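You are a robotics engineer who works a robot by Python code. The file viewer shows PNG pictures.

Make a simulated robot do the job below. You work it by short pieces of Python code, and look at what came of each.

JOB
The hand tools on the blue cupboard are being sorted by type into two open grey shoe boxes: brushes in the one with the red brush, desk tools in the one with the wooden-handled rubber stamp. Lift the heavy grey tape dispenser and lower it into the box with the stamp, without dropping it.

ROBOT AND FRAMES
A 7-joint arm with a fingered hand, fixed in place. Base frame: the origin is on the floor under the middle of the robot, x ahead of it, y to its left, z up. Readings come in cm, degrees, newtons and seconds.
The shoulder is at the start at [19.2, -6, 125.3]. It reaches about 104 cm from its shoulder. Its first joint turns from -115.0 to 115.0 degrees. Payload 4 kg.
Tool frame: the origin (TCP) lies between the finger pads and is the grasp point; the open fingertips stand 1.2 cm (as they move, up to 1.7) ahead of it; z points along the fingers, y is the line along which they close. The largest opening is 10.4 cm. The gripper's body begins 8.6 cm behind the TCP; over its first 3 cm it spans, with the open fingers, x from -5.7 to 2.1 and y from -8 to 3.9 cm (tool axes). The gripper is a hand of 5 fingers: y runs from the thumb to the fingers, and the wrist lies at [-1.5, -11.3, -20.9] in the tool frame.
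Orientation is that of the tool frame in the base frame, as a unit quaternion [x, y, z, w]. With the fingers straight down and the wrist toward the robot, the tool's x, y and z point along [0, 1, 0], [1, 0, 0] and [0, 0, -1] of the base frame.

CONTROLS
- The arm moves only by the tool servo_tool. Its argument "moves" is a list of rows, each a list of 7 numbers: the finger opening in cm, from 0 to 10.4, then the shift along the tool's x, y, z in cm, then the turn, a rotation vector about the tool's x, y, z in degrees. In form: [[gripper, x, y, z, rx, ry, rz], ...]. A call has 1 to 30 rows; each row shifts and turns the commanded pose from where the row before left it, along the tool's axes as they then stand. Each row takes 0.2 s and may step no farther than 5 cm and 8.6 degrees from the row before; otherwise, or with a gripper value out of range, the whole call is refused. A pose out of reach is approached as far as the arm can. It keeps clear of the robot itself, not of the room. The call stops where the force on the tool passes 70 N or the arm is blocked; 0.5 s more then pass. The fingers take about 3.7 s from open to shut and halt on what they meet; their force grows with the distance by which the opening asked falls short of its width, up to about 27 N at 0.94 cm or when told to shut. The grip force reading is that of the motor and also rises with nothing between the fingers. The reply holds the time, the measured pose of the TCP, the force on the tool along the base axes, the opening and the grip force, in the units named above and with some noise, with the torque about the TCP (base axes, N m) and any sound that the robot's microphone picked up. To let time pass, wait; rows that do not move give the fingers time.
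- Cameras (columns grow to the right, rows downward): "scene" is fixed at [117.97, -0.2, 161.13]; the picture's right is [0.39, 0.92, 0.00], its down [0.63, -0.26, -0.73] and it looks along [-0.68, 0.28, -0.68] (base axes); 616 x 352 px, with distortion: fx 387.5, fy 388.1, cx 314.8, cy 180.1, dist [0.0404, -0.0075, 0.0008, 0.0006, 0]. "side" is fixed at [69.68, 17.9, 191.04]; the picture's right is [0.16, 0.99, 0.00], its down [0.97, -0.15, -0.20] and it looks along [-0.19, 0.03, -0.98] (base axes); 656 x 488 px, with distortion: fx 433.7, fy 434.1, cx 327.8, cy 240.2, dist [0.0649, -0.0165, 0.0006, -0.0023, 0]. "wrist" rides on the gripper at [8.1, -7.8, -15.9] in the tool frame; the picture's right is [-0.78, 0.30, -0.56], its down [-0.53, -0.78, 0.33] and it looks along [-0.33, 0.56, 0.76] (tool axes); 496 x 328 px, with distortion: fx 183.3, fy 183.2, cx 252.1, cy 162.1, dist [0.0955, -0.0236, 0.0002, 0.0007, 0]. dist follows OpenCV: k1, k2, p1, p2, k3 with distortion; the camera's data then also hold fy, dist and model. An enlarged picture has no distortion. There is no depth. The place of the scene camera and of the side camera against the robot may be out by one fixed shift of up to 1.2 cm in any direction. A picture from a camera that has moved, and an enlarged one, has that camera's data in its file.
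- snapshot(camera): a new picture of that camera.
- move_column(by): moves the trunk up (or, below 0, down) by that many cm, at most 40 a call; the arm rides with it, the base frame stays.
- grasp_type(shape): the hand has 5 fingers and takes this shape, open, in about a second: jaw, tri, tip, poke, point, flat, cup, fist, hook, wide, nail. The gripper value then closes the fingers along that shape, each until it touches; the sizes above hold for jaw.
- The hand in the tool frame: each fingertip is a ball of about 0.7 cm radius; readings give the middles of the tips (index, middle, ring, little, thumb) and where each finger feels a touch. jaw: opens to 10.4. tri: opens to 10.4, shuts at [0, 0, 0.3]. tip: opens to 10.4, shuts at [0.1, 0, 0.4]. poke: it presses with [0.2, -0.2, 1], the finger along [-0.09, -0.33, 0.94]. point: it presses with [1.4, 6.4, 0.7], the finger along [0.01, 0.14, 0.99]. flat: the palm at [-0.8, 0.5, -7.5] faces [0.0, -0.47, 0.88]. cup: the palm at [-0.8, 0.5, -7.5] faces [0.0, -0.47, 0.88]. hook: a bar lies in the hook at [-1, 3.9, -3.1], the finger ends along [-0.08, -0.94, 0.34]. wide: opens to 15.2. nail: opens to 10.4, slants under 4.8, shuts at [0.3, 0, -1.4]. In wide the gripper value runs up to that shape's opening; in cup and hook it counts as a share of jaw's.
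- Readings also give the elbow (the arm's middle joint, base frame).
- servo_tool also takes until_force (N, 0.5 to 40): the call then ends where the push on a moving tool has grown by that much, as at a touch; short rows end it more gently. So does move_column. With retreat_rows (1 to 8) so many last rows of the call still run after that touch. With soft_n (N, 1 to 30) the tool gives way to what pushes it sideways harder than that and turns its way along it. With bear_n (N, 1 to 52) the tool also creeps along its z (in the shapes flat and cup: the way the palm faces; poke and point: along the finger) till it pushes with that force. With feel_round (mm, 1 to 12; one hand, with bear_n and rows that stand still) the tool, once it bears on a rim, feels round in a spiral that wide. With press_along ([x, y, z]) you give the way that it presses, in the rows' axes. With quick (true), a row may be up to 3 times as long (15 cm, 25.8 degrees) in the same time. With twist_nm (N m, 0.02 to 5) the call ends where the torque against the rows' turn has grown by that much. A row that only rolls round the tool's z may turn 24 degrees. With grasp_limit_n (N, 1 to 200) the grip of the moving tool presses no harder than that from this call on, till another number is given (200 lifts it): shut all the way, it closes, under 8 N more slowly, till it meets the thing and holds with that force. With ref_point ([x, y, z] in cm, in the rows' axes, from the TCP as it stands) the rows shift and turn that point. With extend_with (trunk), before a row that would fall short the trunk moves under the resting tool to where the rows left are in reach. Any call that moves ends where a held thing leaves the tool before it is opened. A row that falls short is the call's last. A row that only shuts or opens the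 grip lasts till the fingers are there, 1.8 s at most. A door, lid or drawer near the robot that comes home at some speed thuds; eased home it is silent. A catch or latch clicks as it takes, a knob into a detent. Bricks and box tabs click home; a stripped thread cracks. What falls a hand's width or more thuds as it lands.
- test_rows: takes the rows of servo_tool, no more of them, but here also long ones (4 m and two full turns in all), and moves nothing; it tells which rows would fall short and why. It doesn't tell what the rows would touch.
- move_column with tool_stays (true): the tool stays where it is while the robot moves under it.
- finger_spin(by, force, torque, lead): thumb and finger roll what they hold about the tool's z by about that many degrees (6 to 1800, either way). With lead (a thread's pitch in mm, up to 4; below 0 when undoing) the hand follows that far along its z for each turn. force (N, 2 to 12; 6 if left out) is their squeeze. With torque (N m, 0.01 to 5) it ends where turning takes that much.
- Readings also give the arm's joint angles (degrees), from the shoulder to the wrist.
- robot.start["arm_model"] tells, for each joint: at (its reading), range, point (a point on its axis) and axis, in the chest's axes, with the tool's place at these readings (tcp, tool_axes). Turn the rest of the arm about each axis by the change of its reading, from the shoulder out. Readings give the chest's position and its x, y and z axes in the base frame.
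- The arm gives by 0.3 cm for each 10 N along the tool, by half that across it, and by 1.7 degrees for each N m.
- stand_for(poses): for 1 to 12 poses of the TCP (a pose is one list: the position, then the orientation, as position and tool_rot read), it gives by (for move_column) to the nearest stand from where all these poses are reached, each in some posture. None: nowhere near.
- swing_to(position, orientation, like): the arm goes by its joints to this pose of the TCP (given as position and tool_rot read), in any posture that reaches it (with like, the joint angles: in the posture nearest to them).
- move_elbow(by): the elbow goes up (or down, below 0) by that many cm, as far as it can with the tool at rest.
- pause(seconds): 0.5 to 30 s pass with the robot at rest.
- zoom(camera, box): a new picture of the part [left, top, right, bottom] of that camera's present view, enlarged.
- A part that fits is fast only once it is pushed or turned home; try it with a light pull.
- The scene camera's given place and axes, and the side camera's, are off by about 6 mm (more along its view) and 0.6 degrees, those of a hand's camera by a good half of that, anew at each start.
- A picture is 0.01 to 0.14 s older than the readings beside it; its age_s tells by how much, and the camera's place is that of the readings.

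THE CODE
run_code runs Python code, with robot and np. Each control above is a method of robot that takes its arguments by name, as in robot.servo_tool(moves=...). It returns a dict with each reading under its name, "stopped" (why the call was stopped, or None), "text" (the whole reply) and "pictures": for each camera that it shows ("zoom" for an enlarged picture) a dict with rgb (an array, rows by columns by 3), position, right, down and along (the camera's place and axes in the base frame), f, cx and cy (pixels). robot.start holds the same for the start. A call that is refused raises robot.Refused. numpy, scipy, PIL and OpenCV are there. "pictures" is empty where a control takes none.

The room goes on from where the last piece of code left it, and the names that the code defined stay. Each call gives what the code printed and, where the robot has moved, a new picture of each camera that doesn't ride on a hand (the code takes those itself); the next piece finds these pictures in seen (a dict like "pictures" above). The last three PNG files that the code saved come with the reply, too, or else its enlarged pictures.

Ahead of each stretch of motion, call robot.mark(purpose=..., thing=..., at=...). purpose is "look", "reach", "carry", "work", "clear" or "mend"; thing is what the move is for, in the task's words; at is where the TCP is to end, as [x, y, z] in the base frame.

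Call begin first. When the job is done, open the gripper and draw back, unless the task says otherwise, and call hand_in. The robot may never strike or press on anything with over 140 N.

Request:
begin()

```text
The code runs in /workdir/runs/start0.
time_s: 0.0
position: [43.65, 59.49, 120.49]
tool_rot: [0.707, 0.707, -0.001, 0.001]
wrist_force: [-0.2, 0.6, -0.7]
torque: [0.01, 0.0, -0.01]
width: 10.35
gripper_force: 0.0
shape: jaw
fingertips: [[0.62, 5.83, 0.33], [-1.07, 5.95, 0.38], [-2.82, 5.9, 0.04], [-4.28, 5.7, -1.91], [-0.01, -5.86, 0.19]]
joint angles: [-81.9, 39.6, -5.6, 78.3, -38.4, 59.9, 96.9]
elbow: [23.95, 23.6, 155.38]
trunk travel left (down, up): [-78.8, 12.2]
chest position: [19.28, 0.16, 125.32]
chest axes: [[1.0, -0.0002, -0.0005], [0.0002, 1.0, -0.0009], [0.0005, 0.0009, 1.0]]
at 0 s; pictures: scene, side
```

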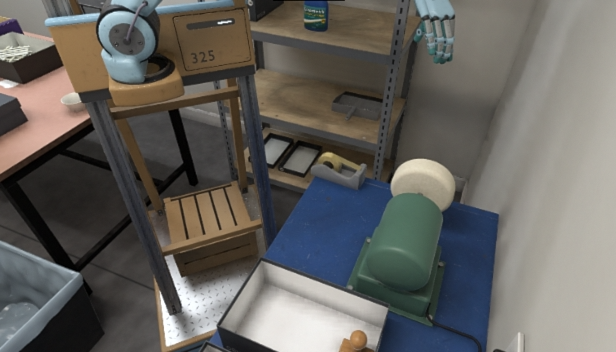

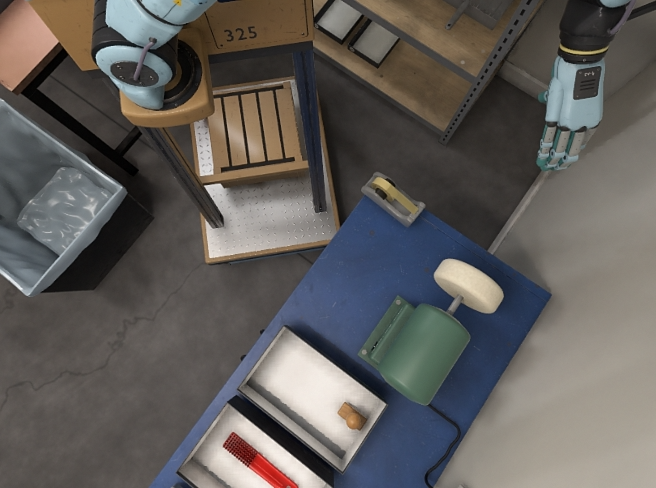

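```python
from PIL import Image
import json
print({k:v for k,v in robot.start.items() if k not in('pictures','text')})
for k,p in robot.start['pictures'].items():
    print(k,{a:b for a,b in p.items() if a!='rgb'})
z1=robot.zoom(camera='side',box=[345,155,445,240])['pictures']['zoom']
z2=robot.zoom(camera='scene',box=[295,140,385,200])['pictures']['zoom']
for z in (z1,z2): print({a:b for a,b in z.items() if a!='rgb'}, z['rgb'].shape)
w=robot.snapshot(camera='wrist')['pictures']['wrist']
Image.fromarray(z1['rgb']).save('a.png');Image.fromarray(z2['rgb']).save('b.png');Image.fromarray(w['rgb']).save('c.png')
```

```text
{'stopped': None, 'time_s': 0.0, 'position': [43.65, 59.49, 120.49], 'tool_rot': [0.707, 0.707, -0.001, 0.001], 'wrist_force': [-0.2, 0.6, -0.7], 'torque': [0.01, 0.0, -0.01], 'width': 10.35, 'gripper_force': 0.0, 'shape': 'jaw', 'fingertips': [[0.62, 5.83, 0.33], [-1.07, 5.95, 0.38], [-2.82, 5.9, 0.04], [-4.28, 5.7, -1.91], [-0.01, -5.86, 0.19]], 'joint angles': [-81.9, 39.6, -5.6, 78.3, -38.4, 59.9, 96.9], 'elbow': [23.95, 23.6, 155.38], 'trunk travel left (down, up)': [-78.8, 12.2], 'chest position': [19.28, 0.16, 125.32], 'chest axes': [[1.0, -0.0002, -0.0005], [0.0002, 1.0, -0.0009], [0.0005, 0.0009, 1.0]], 'arm_model': {'at': [-81.91, 39.61, -5.6, 78.25, -38.37, 59.86, 96.95], 'range': [[-112.0, 112.0], [-18.0, 155.0], [-147.0, 147.0], [2.0, 147.0], [-164.0, 164.0], [-115.0, 115.0], [-172.0, 172.0]], 'point': [[-0.06, -6.1, -9.96], [-0.06, -6.11, 0.04], [1.07, 1.91, 9.85], [4.54, 23.61, 30.2], [7.35, 35.8, 28.16], [12.94, 57.76, 16.31], [17.16, 57.76, 10.72]], 'axis': [[0.0005, 0.0009, -1.0], [-0.9901, 0.1407, -0.0004], [0.0893, 0.6305, 0.7711], [-0.9747, 0.2145, -0.0625], [0.2187, 0.8587, -0.4634], [-0.7926, -0.1207, -0.5976], [0.602, 0.0005, -0.7985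]], 'slides': [False, False, False, False, False, False, False], 'tcp': [24.3, 59.27, -4.61], 'tool_axes': [[-0.0001, 1.0, 0.0006], [1.0, 0.0001, 0.0002], [0.0002, 0.0006, -1.0]]}}
scene {'position': array([117.97,  -0.2 , 161.13]), 'right': array([0.3866, 0.9222, 0.    ]), 'down': array([ 0.6261, -0.2625, -0.7342]), 'along': array([-0.6771,  0.2839, -0.6789]), 'f': 387.5, 'cx': 314.8, 'cy': 180.1, 'fy': 388.1, 'dist': array([ 0.0404, -0.0075,  0.0008,  0.0006,  0.    ]), 'model': 'radial', 'age_s': 0.065}
wrist {'position': array([ 35.69,  67.71, 136.38]), 'right': array([ 0.2962, -0.7747,  0.5588]), 'down': array([-0.7768, -0.5357, -0.3309]), 'along': array([ 0.5556, -0.3361, -0.7605]), 'f': 183.3, 'cx': 252.1, 'cy': 162.1, 'fy': 183.2, 'dist': array([ 0.0955, -0.0236,  0.0002,  0.0007,  0.    ]), 'model': 'radial', 'age_s': 0.021}
side {'position': array([ 69.68,  17.9 , 191.04]), 'right': array([0.1577, 0.9875, 0.    ]), 'down': array([ 0.9681, -0.1546, -0.1973]), 'along': array([-0.1949,  0.0311, -0.9803]), 'f': 433.7, 'cx': 327.8, 'cy': 240.2, 'fy': 434.1, 'dist': array([ 0.0649, -0.0165,  0.0006, -0.0023,  0.    ]), 'model': 'radial', 'age_s': 0.123}
{'position': array([ 69.68,  17.9 , 191.04]), 'right': array([0.1577, 0.9875, 0.    ]), 'down': array([ 0.9681, -0.1546, -0.1973]), 'along': array([-0.1949,  0.0311, -0.9803]), 'f': 2500.4, 'cx': -58.8, 'cy': 489.7, 'age_s': 0.123} (489, 656, 3)
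{'position': array([117.97,  -0.2 , 161.13]), 'right': array([0.3866, 0.9222, 0.    ]), 'down': array([ 0.6261, -0.2625, -0.7342]), 'along': array([-0.6771,  0.2839, -0.6789]), 'f': 2283.7, 'cx': 159.7, 'cy': 235.6, 'age_s': 0.065} (353, 616, 3)
at 0 s; pictures: a.png, b.png, c.png
```

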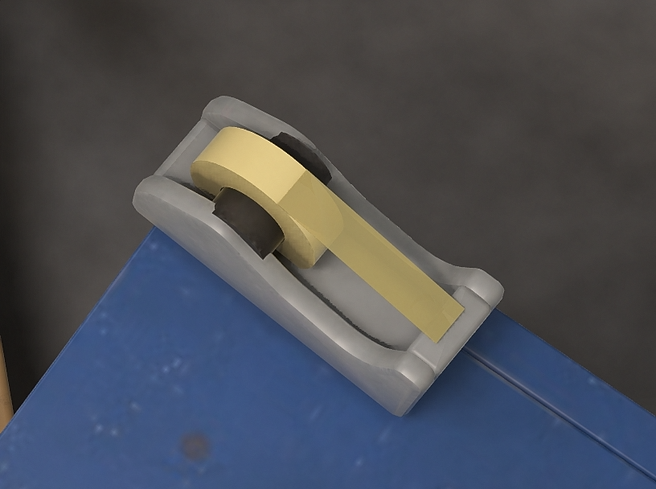

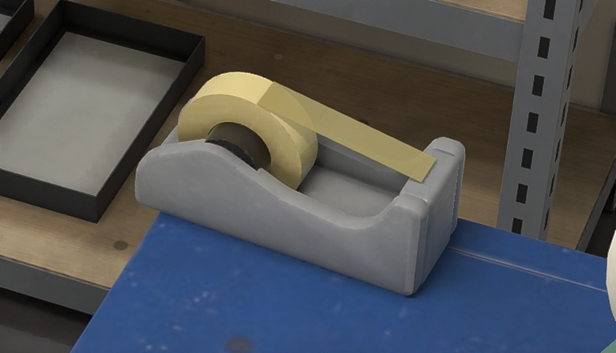

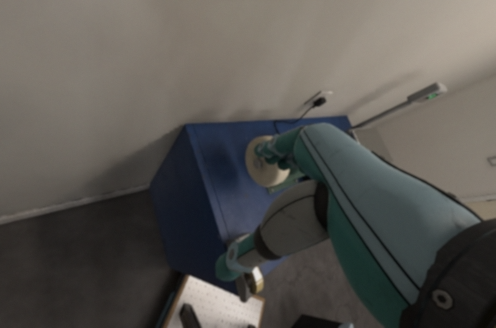

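```python
import cv2
def ray(p,u,v):
    if 'dist' in p and p.get('dist') is not None:
        K=np.array([[p['f'],0,p['cx']],[0,p.get('fy',p['f']),p['cy']],[0,0,1.]])
        x,y=cv2.undistortPoints(np.array([[[u,v]]],float),K,np.array(p['dist'],float)).ravel()
    else:
        x=(u-p['cx'])/p['f'];y=(v-p['cy'])/p['f']
    d=np.array(p['along'])+x*np.array(p['right'])+y*np.array(p['down'])
    return np.array(p['position'],float),d/np.linalg.norm(d)
def tri(*obs):
    A=np.zeros((3,3));b=np.zeros(3);rs=[ray(*o) for o in obs]
    for o,d in rs:
        M=np.eye(3)-np.outer(d,d);A+=M;b+=M@o
    X=np.linalg.solve(A,b)
    return X.round(2),[round(float(np.linalg.norm(np.cross(X-o,d))),2) for o,d in rs]
def onz(p,u,v,z):
    o,d=ray(p,u,v);return (o+d*(z-o[2])/d[2]).round(2)
def proj(p,X):
    d=np.array(X,float)-p['position'];x=d@p['right']/(d@p['along']);y=d@p['down']/(d@p['along'])
    if p.get('dist') is not None:
        k1,k2,p1,p2,k3=p['dist'];r2=x*x+y*y;s=1+k1*r2+k2*r2*r2
        x,y=x*s+2*p1*x*y+p2*(r2+2*x*x),y*s+p1*(r2+2*y*y)+2*p2*x*y
    return np.array([p['cx']+p['f']*x,p['cy']+p.get('fy',p['f'])*y])
for n,a,b in [('tape end near',(438,343),(422,182)),('tape end far',(464,309),(437,160)),('bottom corner',(402,416),(411,295)),('tape top near',(283,197),(258,104)),('tape top far',(305,169),(274,82)),('rear top near',(135,197),(137,167))]:
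    print(n,tri((z1,*a),(z2,*b)))
z3=robot.zoom(camera='side',box=[215,310,415,488])['pictures']['zoom']
z4=robot.zoom(camera='scene',box=[195,240,415,352])['pictures']['zoom']
z5=robot.zoom(camera='side',box=[300,150,570,420])['pictures']['zoom']
Image.fromarray(z3['rgb']).save('a.png');Image.fromarray(z4['rgb']).save('b.png');Image.fromarray(z5['rgb']).save('c.png')
```

```text
tape end near (array([46.35, 43.29, 88.02]), [0.27, 0.27])
tape end far (array([45.05, 44.76, 87.89]), [0.32, 0.32])
bottom corner (array([48.06, 42.37, 82.28]), [0.2, 0.2])
tape top near (array([39.33, 37.73, 89.34]), [0.28, 0.28])
tape top far (array([38.39, 38.91, 89.66]), [0.38, 0.38])
rear top near (array([37.12, 32.09, 85.35]), [0.33, 0.33])
at 0 s; pictures: a.png, b.png, c.png
```

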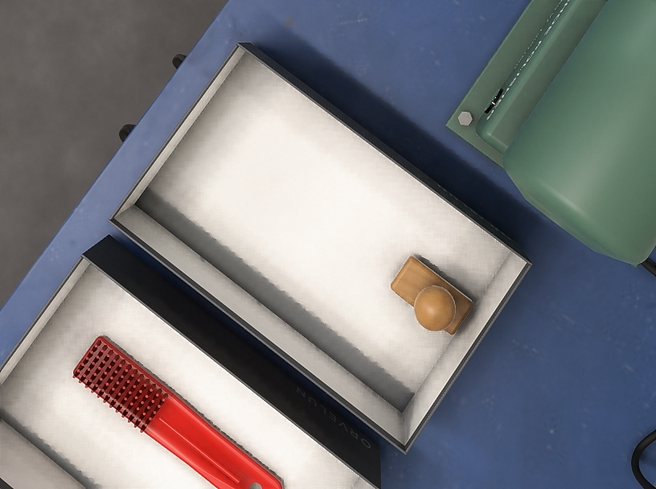

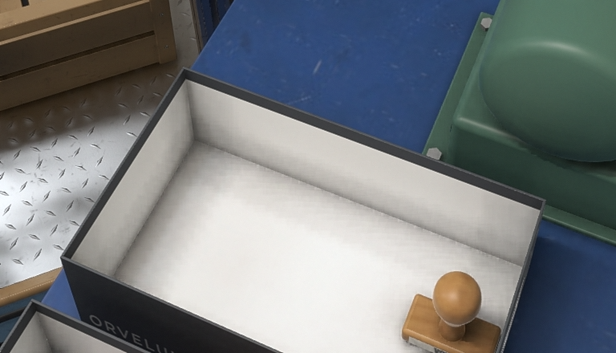

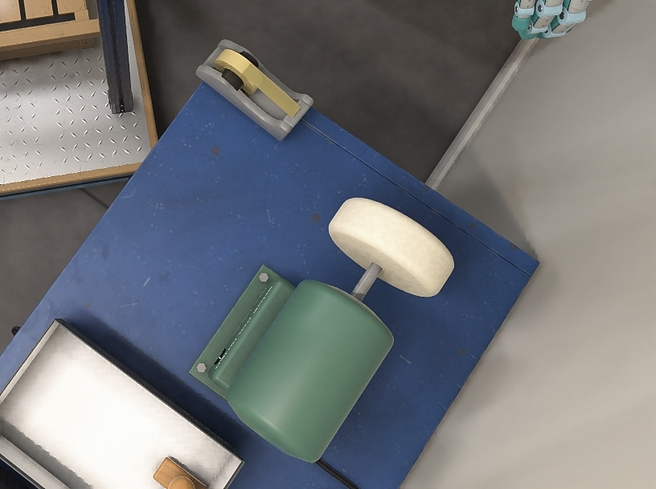

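```python
for n,a,b in [('rim A',(240,43),(185,68)),('rim B',(531,263),(545,199)),('rim D',(110,220),(61,258)),('floor A',(247,56),(196,141)),('floor D',(137,204),(113,279)),('stamp knob',(435,308),(457,296)),('bolt',(465,118),(434,153))]:
    print(n,tri((z3,*a),(z4,*b)))
S=robot.start['pictures']['side'];C=robot.start['pictures']['scene']
print('corner',tri((S,551,294),(C,499,214)))
print('wheel',tri((S,468,286),(C,423,185)))
print('motor',tri((S,427,354),(C,405,242)))
for n,uv in [('C',(406,453))]: print(n,onz(z3,*uv,91))
z6=robot.zoom(camera='side',box=[355,165,435,232])['pictures']['zoom']
z7=robot.zoom(camera='scene',box=[305,145,373,195])['pictures']['zoom']
for z in (z6,z7): print({a:b for a,b in z.items() if a in('f','cx','cy')}, z['rgb'].shape)
def up(z,s=2): 
    im=Image.fromarray(z['rgb']);return im.resize((im.width*s,im.height*s),Image.LANCZOS)
up(z6).save('a.png');up(z7).save('b.png')
```

```text
rim A (array([67.56,  8.46, 92.8 ]), [0.06, 0.06])
rim B (array([87.48, 28.19, 92.44]), [0.11, 0.11])
rim D (array([79.15, -3.37, 92.92]), [0.11, 0.11])
floor A (array([68.58,  8.17, 84.43]), [0.14, 0.14])
floor D (array([78.96, -1.36, 87.96]), [0.69, 0.69])
stamp knob (array([90.09, 20.37, 89.38]), [0.01, 0.01])
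bolt (array([76.62, 25.68, 83.71]), [0.09, 0.09])
corner (array([70.22, 74.54, 80.95]), [0.33, 0.33])
wheel (array([65.82, 49.29, 97.35]), [0.29, 0.29])
motor (array([78.1 , 37.47, 95.97]), [0.32, 0.32])
C [99.57 16.41 91.  ]
{'f': 3172.3, 'cx': -163.0, 'cy': 548.7} (489, 656, 3)
{'f': 2740.4, 'cx': 137.2, 'cy': 247.8} (353, 616, 3)
at 0 s; pictures: a.png, b.png
```

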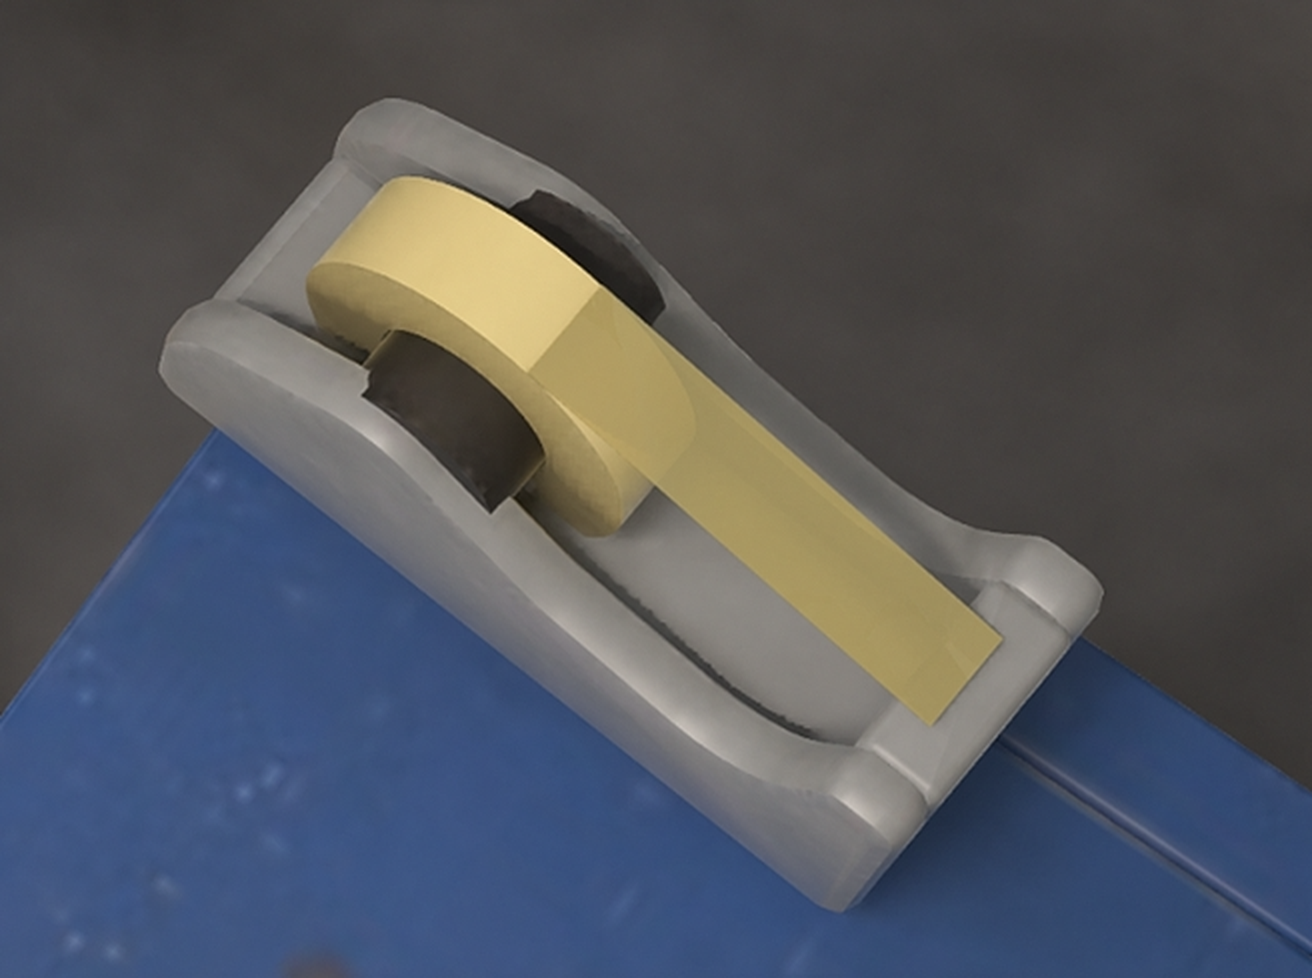

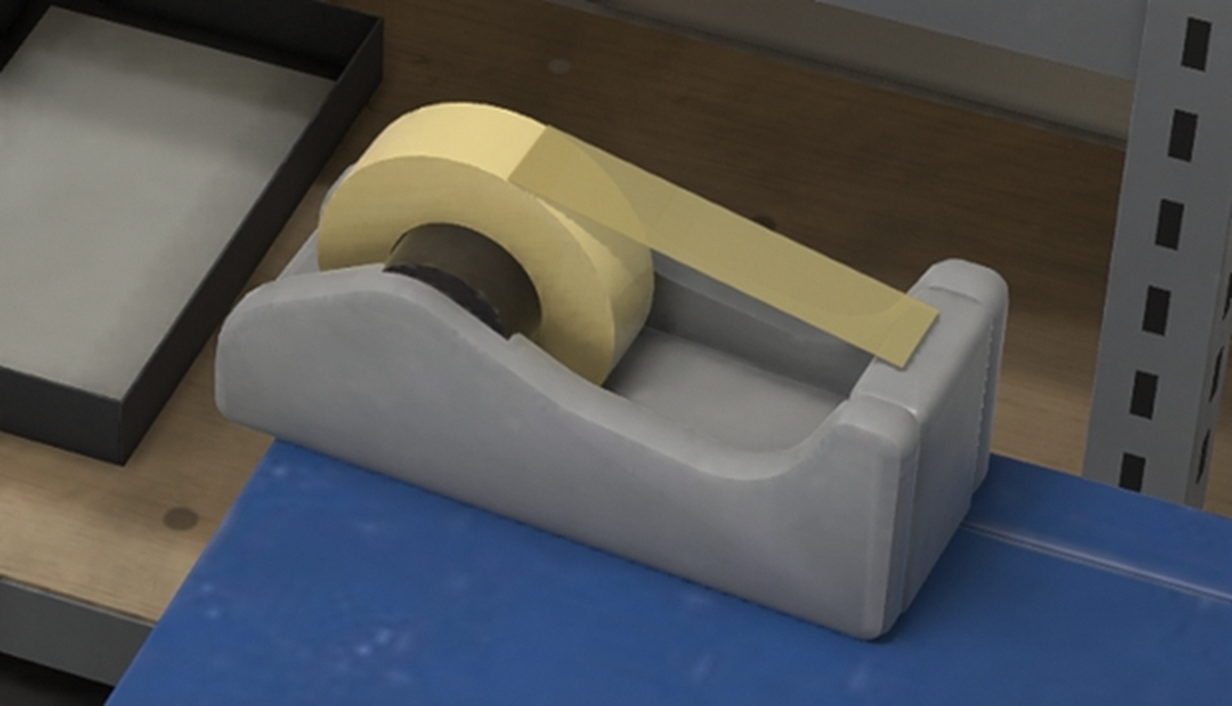

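```python
P={}
for n,a,b in [('tape end near',(933,725),(903,367)),('tape end far',(1003,638),(939,313)),('bottom corner',(838,911),(874,640)),('tape top near',(527,371),(508,179)),('tape top far',(599,287),(548,125)),('edge/table',(217,430),(276,438)),('seam',(1001,737),(966,524)),('post near inner front',(929,806),(916,420)),('post far inner front',(1070,635),(984,305)),('post far inner back',(1003,583),(930,287)),('hub near back',(362,394),(384,268)),('hub near front',(493,513),(508,341))]:
    X,e=tri((z6,a[0]/2,a[1]/2),(z7,b[0]/2,b[1]/2));P[n]=X;print(n,X,e)
for zt in (82.0,):
    print('side bottom',[onz(z6,u/2,v/2,zt) for u,v in [(170,392),(217,430),(500,655),(825,906)]])
    print('scene bottom',[onz(z7,u/2,v/2,zt) for u,v in [(225,417),(276,438),(560,535),(865,638)]])
```

```text
tape end near [46.35 43.27 88.02] [0.28, 0.28]
tape end far [45.03 44.77 87.9 ] [0.29, 0.29]
bottom corner [48.06 42.29 82.25] [0.2, 0.2]
tape top near [39.72 37.42 89.75] [0.34, 0.34]
tape top far [38.48 38.88 89.79] [0.35, 0.35]
edge/table [37.75 33.12 82.48] [0.32, 0.32]
seam [45.34 45.88 81.88] [0.24, 0.24]
post near inner front [47.64 42.95 87.77] [0.24, 0.24]
post far inner front [45.11 45.85 87.83] [0.22, 0.22]
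post far inner back [44.07 45.04 87.75] [0.33, 0.33]
hub near back [39.05 34.97 87.65] [0.34, 0.34]
hub near front [41.19 36.9  86.72] [0.29, 0.29]
side bottom [array([36.66, 32.18, 82.  ]), array([37.49, 32.89, 82.  ]), array([42.39, 37.13, 82.  ]), array([47.8 , 41.95, 82.  ])]
scene bottom [array([36.33, 32.87, 82.  ]), array([37.38, 33.63, 82.  ]), array([42.51, 37.97, 82.  ]), array([47.77, 42.48, 82.  ])]
at 0 s; pictures: none, as the robot has not moved
```

```python
from scipy.spatial.transform import Rotation as Rot, Slerp
a=np.radians(41.2);U=np.array([np.cos(a),np.sin(a),0]);V=np.array([-np.sin(a),np.cos(a),0])
for n,X in P.items(): print(n,round(X@U,2),round(X@V,2),X[2])
def onplane(p,u,v,n,c):
    o,d=ray(p,u,v);return o+d*(c-o@n)/(d@n)
for uv in [(218,400),(222,330),(270,303),(390,293),(450,325),(550,405),(650,455),(740,480),(800,465),(840,425),(895,455),(875,635),(560,535),(276,438)]:
    X=onplane(z7,uv[0]/2,uv[1]/2,V,0.05);print(uv,round(X@U,2),round(X[2],2))
print('shelf post floor',onz(S,445,141,0),'wall floor',onz(S,495,250,0),onz(S,545,175,0))
print('stamp base',[onz(z3,*uv,85) for uv in [(412,255),(391,287),(452,335),(473,302)]])
print('corner in wrist',proj(w,[70.22,74.54,80.95]))
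def Rdown(deg):
    a=np.radians(deg);x=np.array([np.cos(a),np.sin(a),0]);z=np.array([0,0,-1.]);return Rot.from_matrix(np.c_[x,np.cross(z,x),z])
def rows_from(p0,R0,poses,g):
    rows=[];p=np.array(p0,float);R=R0
    for i,(q,Q) in enumerate(poses):
        d=R.inv().apply(np.array(q)-p);r=(R.inv()*Q).as_rotvec(degrees=True)
        gi=g[i] if hasattr(g,'__len__') else g
        rows.append([float(gi),*map(float,d),*map(float,r)]);p=np.array(q,float);R=Q
    return rows
def bez(pts,t):
    pts=[np.array(p,float) for p in pts]
    while len(pts)>1: pts=[(1-t)*a+t*b for a,b in zip(pts,pts[1:])]
    return pts[0]
def path(pts,R0,R1,n,rend=1.0,rstart=0.0):
    T=np.linspace(0,1,400);B=np.array([bez(pts,t) for t in T]);L=np.r_[0,np.cumsum(np.linalg.norm(np.diff(B,axis=0),axis=1))]
    sl=Slerp([0,1],Rot.concatenate([R0,R1]));out=[]
    for i in range(1,n+1):
        t=i/n;s=t*t*(3-2*t)
        out.append((bez(pts,np.interp(s*L[-1],L,T)),sl(float(np.clip((s-rstart)/(rend-rstart),0,1)))))
    return out
p0=np.array(robot.start['position']);R0=Rot.from_quat(robot.start['tool_rot'])
G=56.6*U+3.0*V;print(G)
Rg=Rdown(41.2)
pre=G+[0,0,96]
rows=rows_from(p0,R0,path([p0,G+[0,0,112],pre],R0,Rg,14,0.9),10.4)
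print(np.round(rows,1))
print(robot.test_rows(moves=rows)['text'])
print(robot.stand_for(poses=[[*(G+[0,0,84]),*Rg.as_quat()],[80.9,10,85,*Rdown(44.7).as_quat()],[80.9,10,105,*Rdown(44.7).as_quat()]])['text'])
```

```text
tape end near 63.38 2.03 88.02
tape end far 63.37 4.02 87.9
bottom corner 64.02 0.16 82.25
tape top near 54.53 1.99 89.75
tape top far 54.56 3.91 89.79
edge/table 50.22 0.05 82.48
seam 64.34 4.66 81.88
post near inner front 64.14 0.94 87.77
post far inner front 64.14 4.78 87.83
post far inner back 62.83 4.86 87.75
hub near back 52.42 0.59 87.65
hub near front 55.3 0.63 86.72
(218, 400) 49.2 83.18
(222, 330) 49.31 85.2
(270, 303) 50.44 86.38
(390, 293) 53.19 87.69
(450, 325) 54.56 87.34
(550, 405) 56.85 86.04
(650, 455) 59.11 85.55
(740, 480) 61.09 85.66
(800, 465) 62.34 86.58
(840, 425) 63.1 87.96
(895, 455) 64.3 87.63
(875, 635) 64.27 82.62
(560, 535) 57.21 82.53
(276, 438) 50.58 82.63
shelf post floor [-6.38 85.64  0.  ] wall floor [47.78 96.64  0.  ] [ 17.35 126.88   0.  ]
stamp base [array([86.6 , 19.28, 85.  ]), array([88.79, 17.17, 85.  ]), array([93.22, 21.48, 85.  ]), array([90.99, 23.61, 85.  ])]
corner in wrist [169.63290851 123.66562315]
[40.61061546 39.53906817  0.        ]
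[[10.4 -0.4 -0.1  0.2  0.   0.   0.8]
 [10.4 -1.2 -0.2  0.6  0.   0.   2.2]
 [10.4 -1.9 -0.2  0.9  0.   0.   3.4]
 [10.4 -2.4 -0.1  1.3  0.   0.   4.3]
 [10.4 -2.7  0.1  1.7  0.   0.   5.1]
 [10.4 -2.7  0.3  2.1  0.   0.   5.5]
 [10.4 -2.6  0.6  2.5  0.   0.   5.8]
 [10.4 -2.1  0.7  2.8  0.   0.   5.8]
 [10.4 -1.6  0.7  3.   0.   0.   5.5]
 [10.4 -1.   0.6  2.9  0.   0.   5.1]
 [10.4 -0.5  0.4  2.6  0.   0.   4.3]
 [10.4 -0.2  0.2  2.1  0.   0.   1. ]
 [10.4 -0.1  0.   1.4  0.   0.   0. ]
 [10.4 -0.   0.   0.5  0.   0.   0. ]]
every row is in reach
fingertips at the last pose, as now bent (base frame): [[44.8, 35.6, 95.8], [43.6, 34.4, 95.7], [42.3, 33.2, 96.1], [41.0, 32.4, 98.0], [36.6, 44.0, 95.9]]
by: 0.0
at 0 s; pictures: scene, side
```

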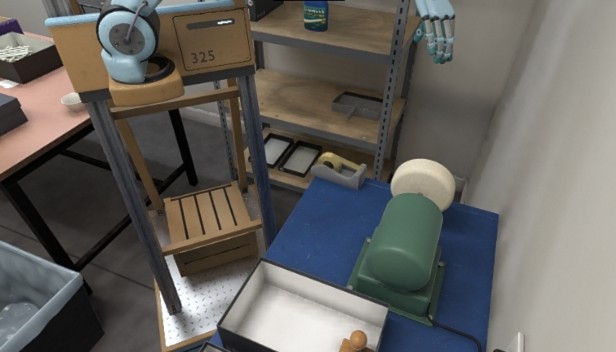

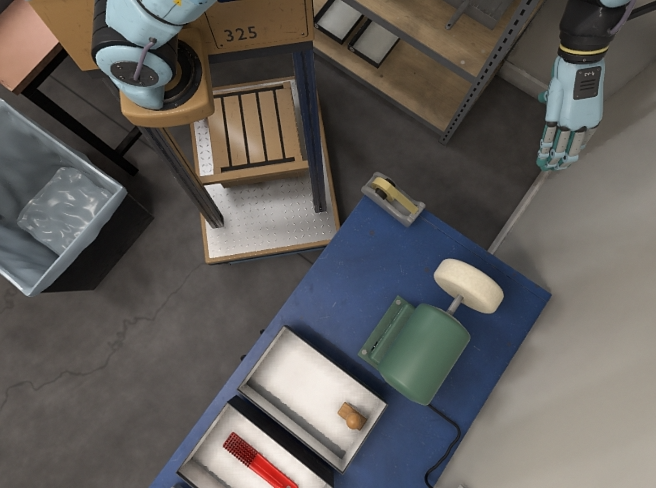

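```python
from PIL import ImageDraw
def overlay(p,pts,s=2,lines=()):
    im=up(p,s);d=ImageDraw.Draw(im)
    for X in pts:
        u,v=(proj(p,X)+0.5)*s;d.ellipse([u-3,v-3,u+3,v+3],outline='red')
    for A,B in lines:
        d.line([tuple((proj(p,np.array(A)*(1-t)+np.array(B)*t)+0.5)*s) for t in np.linspace(0,1,10)],fill='lime')
    return im
def tips(r):
    R=Rot.from_quat(r['tool_rot']);return np.array(r['position'])+R.apply(np.array(r['fingertips']))
T=tips(robot.start)
print({a:b for a,b in w.items() if a!='rgb'})
overlay(w,[[70.22,74.54,80.95],[65.82,49.29,97.35],*P.values(),*T],3).save('a.png')
zs=robot.zoom(camera='side',box=[500,70,630,190])['pictures']['zoom']
zc=robot.zoom(camera='scene',box=[380,0,490,75])['pictures']['zoom']
overlay(zs,T).save('b.png');overlay(zc,T).save('c.png')
```

```text
{'position': array([ 35.69,  67.71, 136.38]), 'right': array([ 0.2962, -0.7747,  0.5588]), 'down': array([-0.7768, -0.5357, -0.3309]), 'along': array([ 0.5556, -0.3361, -0.7605]), 'f': 183.3, 'cx': 252.1, 'cy': 162.1, 'fy': 183.2, 'dist': array([ 0.0955, -0.0236,  0.0002,  0.0007,  0.    ]), 'model': 'radial', 'age_s': 0.021}
at 0 s; pictures: a.png, b.png, c.png
```

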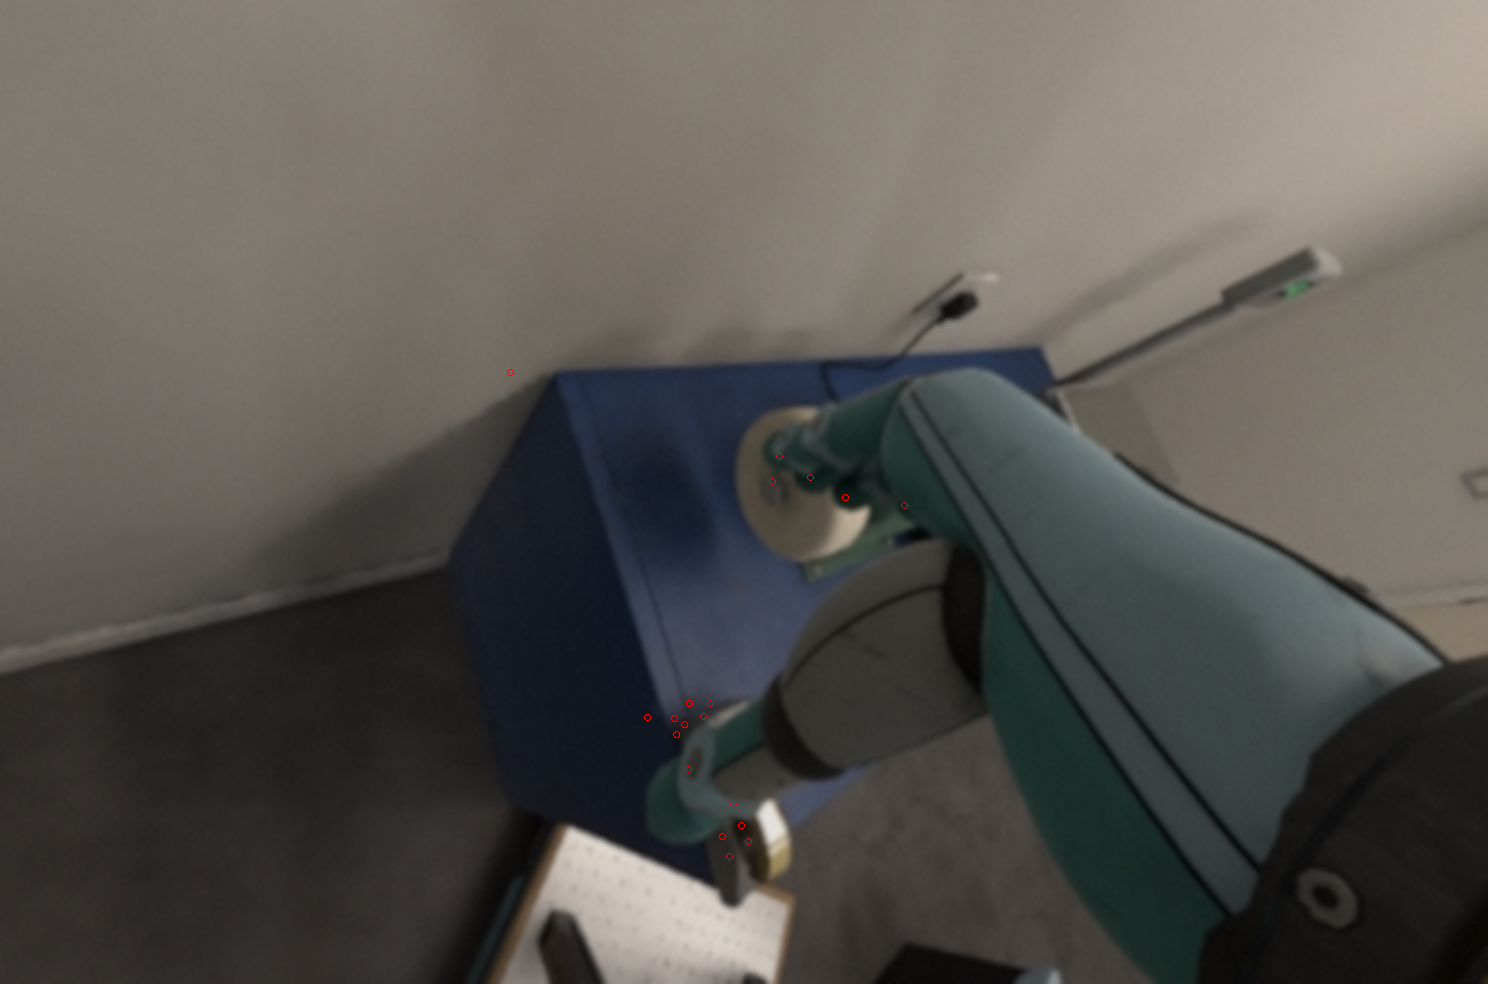

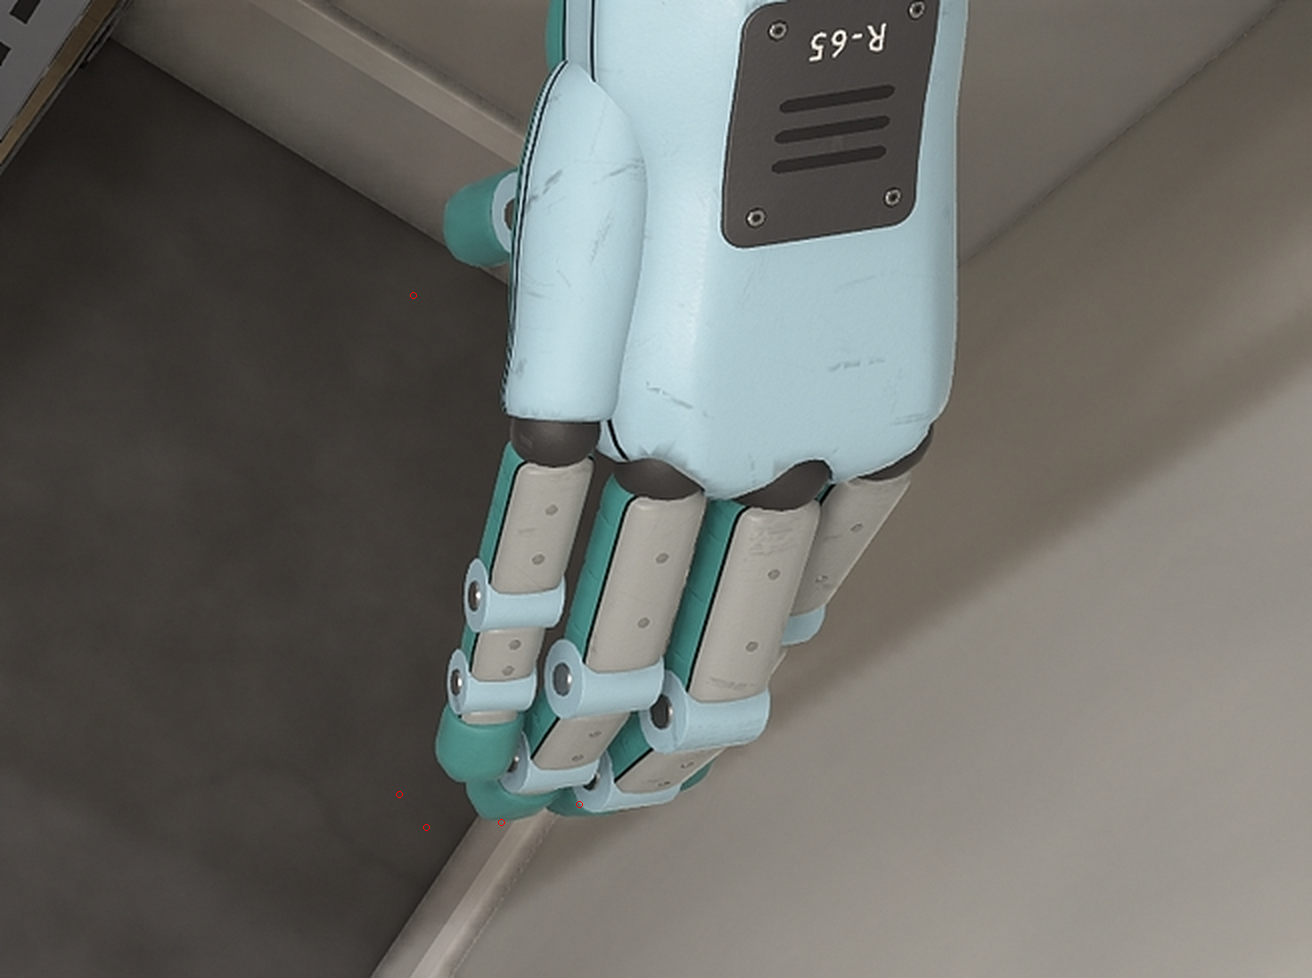

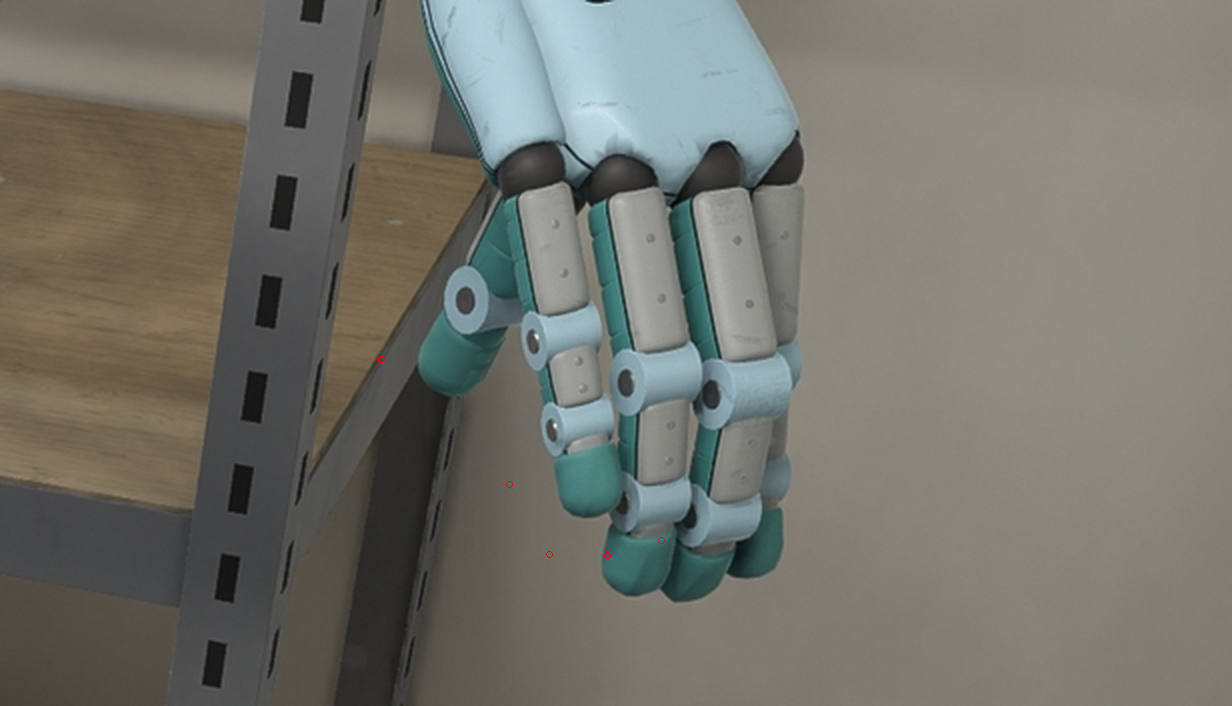

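```python
for n,i,a,b in [('little',3,(476,746),(588,487)),('ring',2,(507,785),(636,565)),('middle',1,(582,782),(692,570)),('thumb',4,(482,228),(452,362))]:
    X,e=tri((zs,a[0]/2,a[1]/2),(zc,b[0]/2,b[1]/2));print(n,X,e,(T[i]-X).round(2))
print(tri((w,185.5,124),(S,551,294)),tri((w,185.5,124),(C,499,214)))
for z in (80,81,82,83,84): print(onz(w,185.5,124,z))
zw=robot.zoom(camera='wrist',box=[190,215,310,315])['pictures']['zoom']
overlay(zw,[*P.values(),*T]).save('a.png')
```

```text
little [ 48.42  57.97 121.36] [0.36, 0.36] [ 0.93 -2.75  1.05]
ring [ 48.7   59.72 119.12] [0.39, 0.39] [ 0.85 -3.05  1.34]
middle [ 48.74  61.55 118.66] [0.36, 0.36] [ 0.86 -3.13  1.45]
thumb [ 36.    62.67 118.89] [0.47, 0.47] [ 1.79 -3.19  1.41]
(array([69.82, 70.86, 86.77]), [0.4, 0.4]) (array([71.95, 71.25, 84.01]), [0.7, 0.7])
[74.13 70.94 80.  ]
[73.45 70.88 81.  ]
[72.77 70.82 82.  ]
[72.09 70.76 83.  ]
[71.4  70.71 84.  ]
at 0 s; pictures: a.png
```

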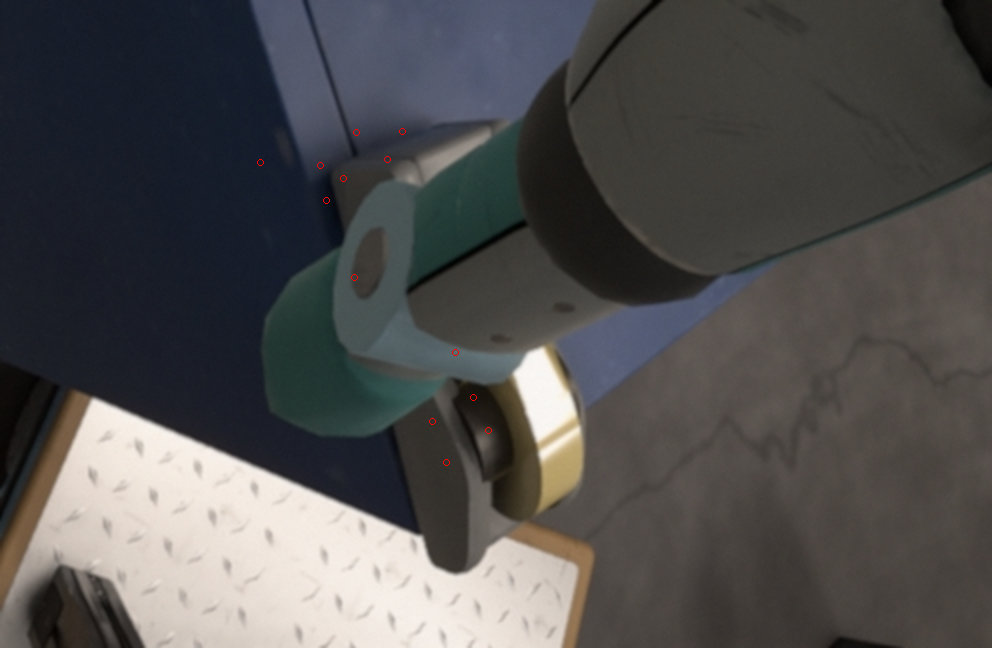

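```python
off=np.array([0.9,-3.0,1.3])
pre=np.array([G[0]+off[0],G[1]+off[1],98.0])
robot.mark(purpose='reach',thing='grey tape dispenser',at=[float(pre[0]),float(pre[1]),85.7])
rows=rows_from(p0,R0,path([p0,pre+[0,0,15],pre],R0,Rg,14,0.92),10.4)
r=robot.servo_tool(moves=rows);print(r['text'])
cmd_p,cmd_R=pre.copy(),Rg
r1=r;T1=tips(r)
w1=robot.snapshot(camera='wrist')['pictures']['wrist']
Pc={k:v+off for k,v in P.items()}
overlay(w1,[*Pc.values(),*T1],3).save('a.png')
c=proj(S,pre-off);zs1=robot.zoom(camera='side',box=[int(c[0]-65),int(c[1]-55),int(c[0]+65),int(c[1]+60)])['pictures']['zoom']
c=proj(C,pre-off);zc1=robot.zoom(camera='scene',box=[int(c[0]-70),int(c[1]-35),int(c[0]+70),int(c[1]+60)])['pictures']['zoom']
overlay(zs1,T1-off).save('b.png');overlay(zc1,T1-off).save('c.png')
```

```text
time_s: 4.1
position: [41.38, 36.59, 98.11]
tool_rot: [0.936, 0.352, 0.0, -0.003]
wrist_force: [-0.6, -0.5, -0.7]
torque: [0.01, -0.03, 0.01]
width: 10.35
gripper_force: 0.0
shape: jaw
fingertips: [[0.62, 5.83, 0.33], [-1.07, 5.95, 0.38], [-2.82, 5.9, 0.04], [-4.28, 5.7, -1.91], [-0.01, -5.86, 0.19]]
joint angles: [-80.9, 46.0, -7.7, 110.9, -32.9, 50.0, 150.7]
elbow: [25.0, 26.97, 152.05]
joints allow a turn about the tool's z of: [120.0, 0.0]
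trunk travel left (down, up): [-78.8, 12.2]
chest position: [19.29, 0.15, 125.27]
chest axes: [[1.0, 0.0, -0.0005], [0.0, 1.0, -0.0008], [0.0005, 0.0008, 1.0]]
at 4 s; pictures: scene, side, a.png, b.png, c.png
```

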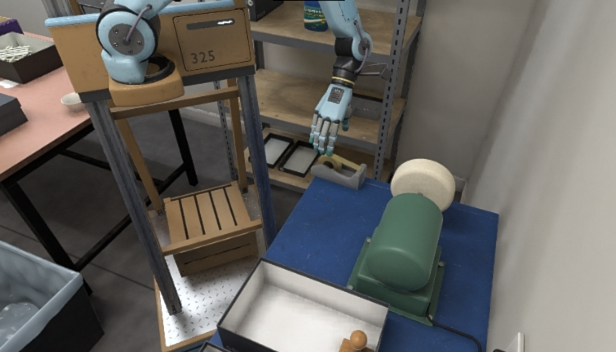

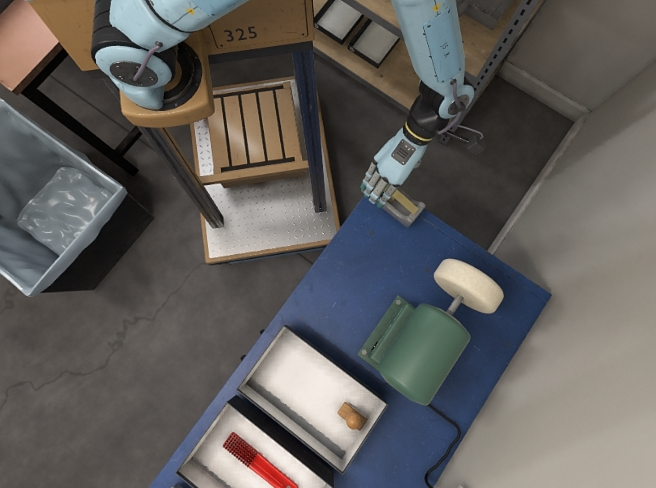

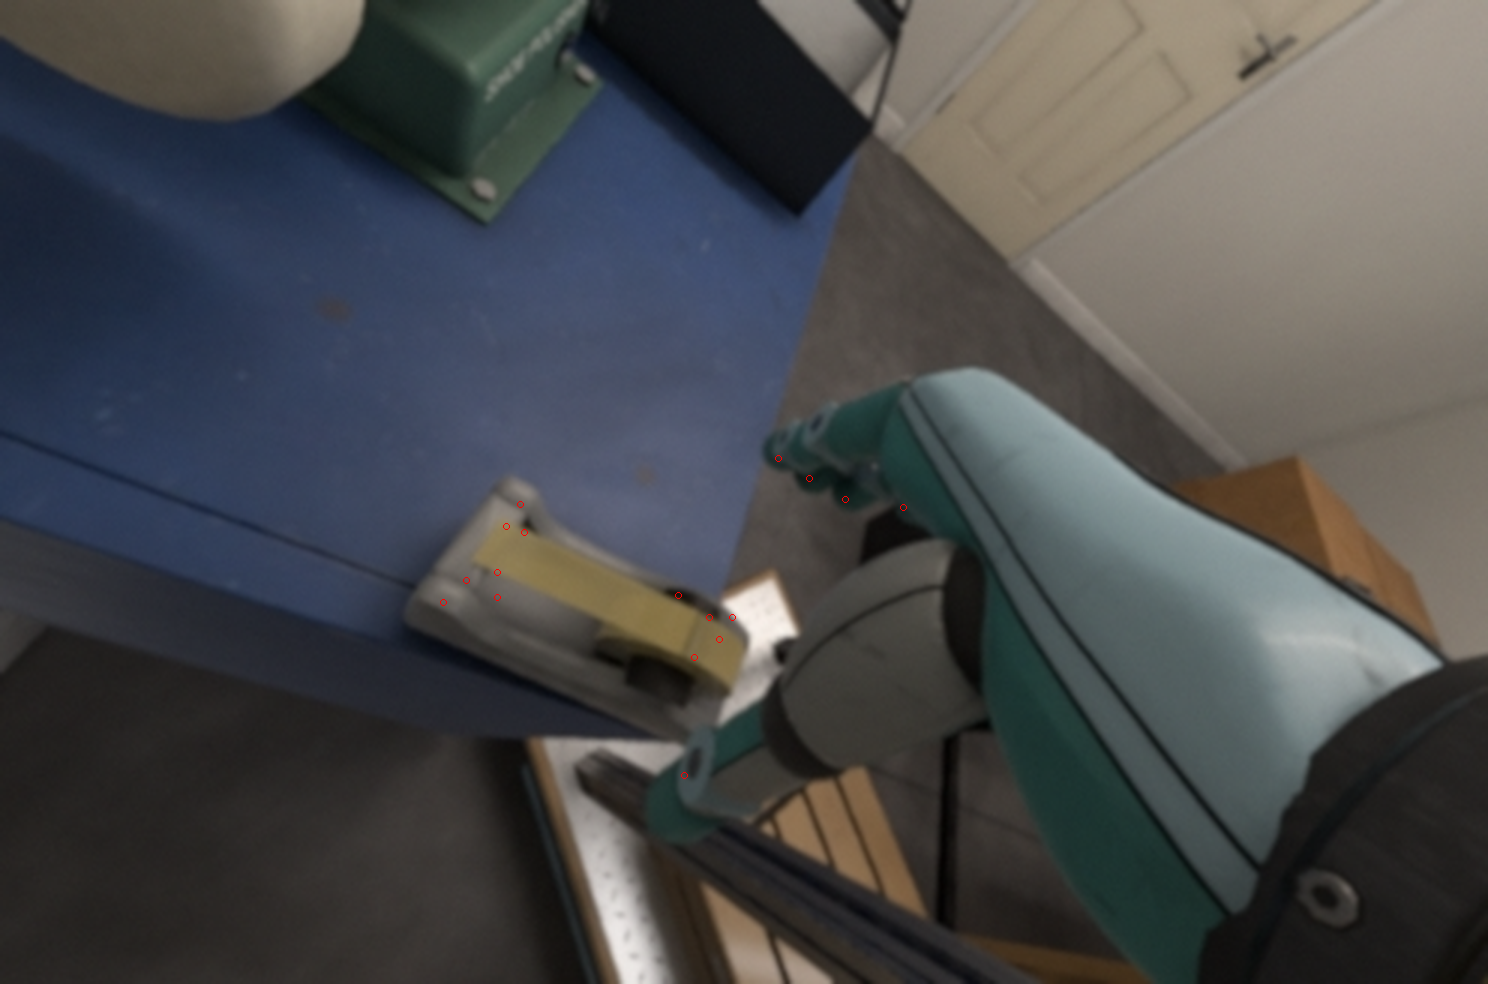

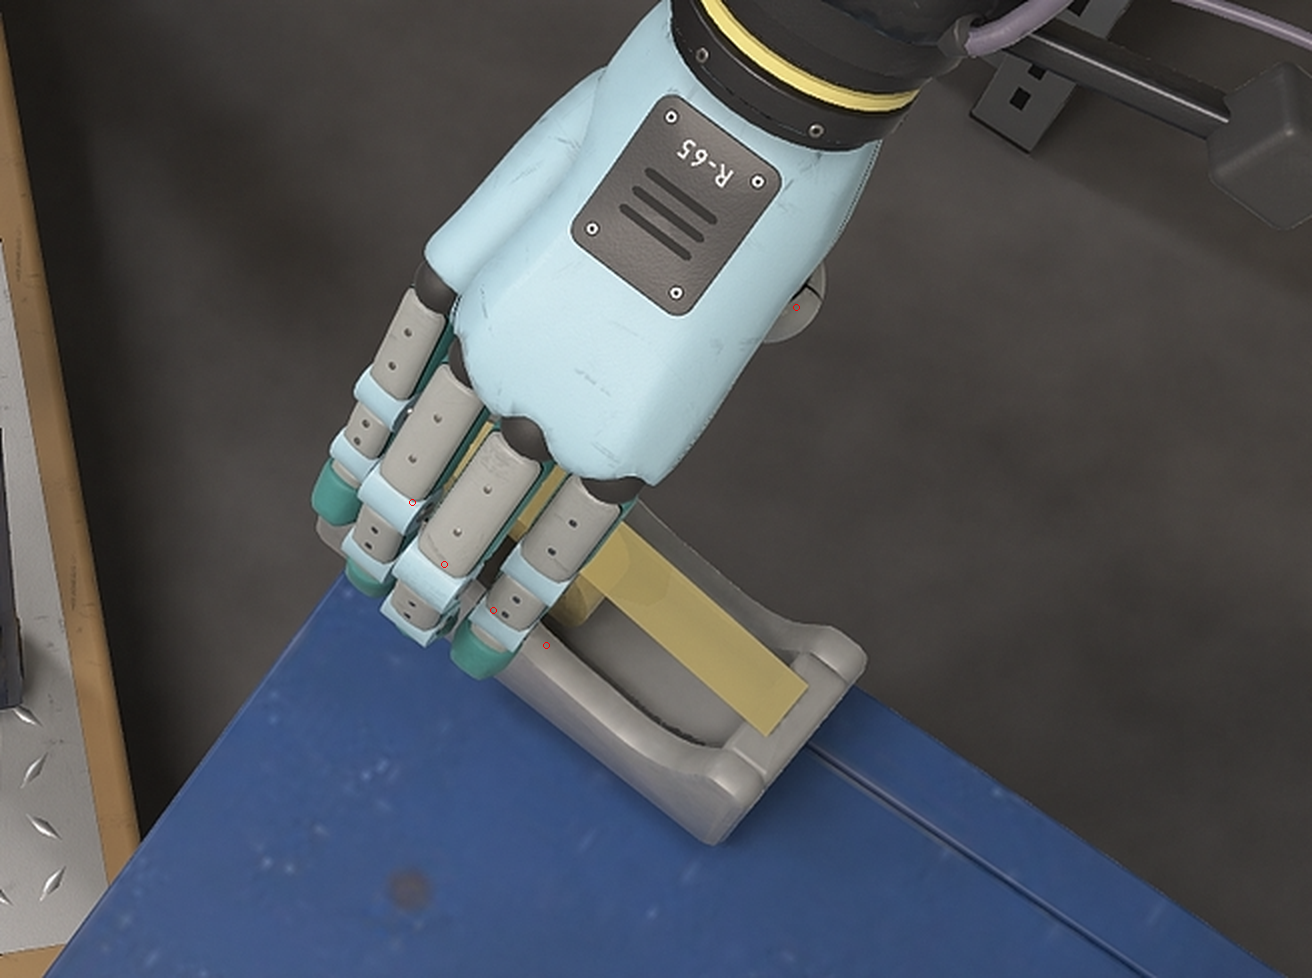

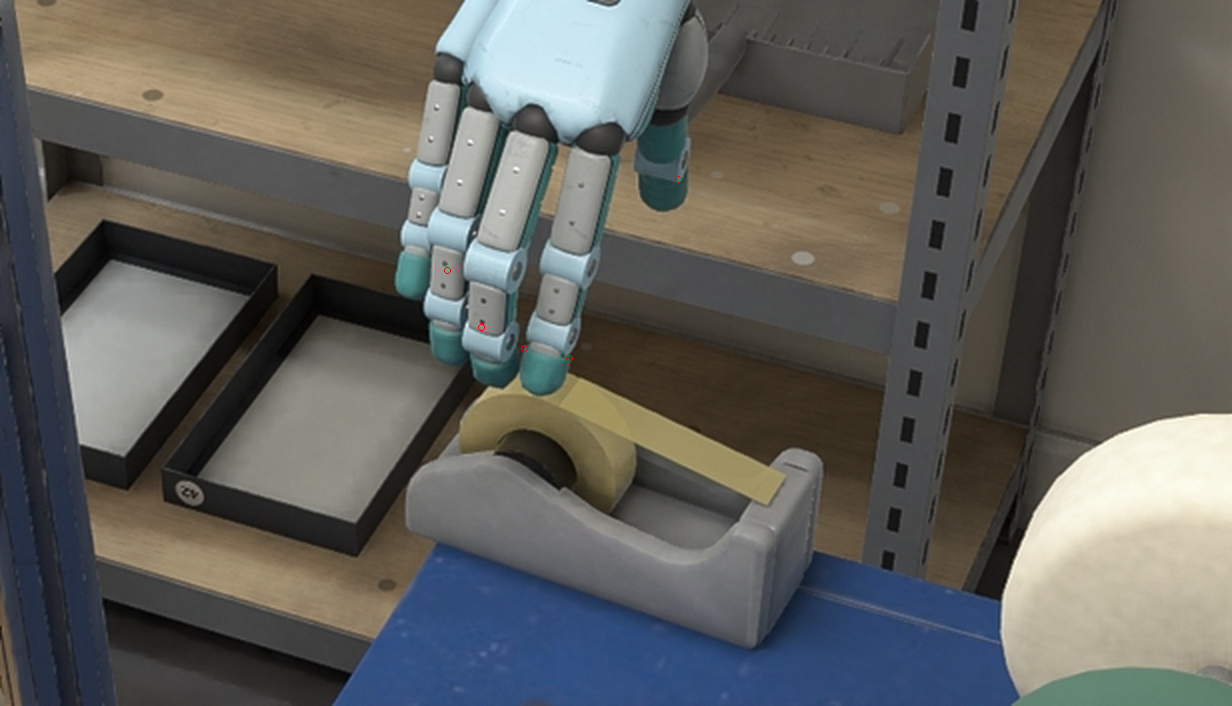

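```python
zw1=robot.zoom(camera='wrist',box=[120,145,270,255])['pictures']['zoom']
zw2=robot.zoom(camera='wrist',box=[90,0,310,130])['pictures']['zoom']
zc2=robot.zoom(camera='scene',box=[250,165,440,300])['pictures']['zoom']
up(zw1,3).save('a.png');up(zw2,3).save('b.png');up(zc2).save('c.png')
```

```text
at 4 s; pictures: a.png, b.png, c.png
```

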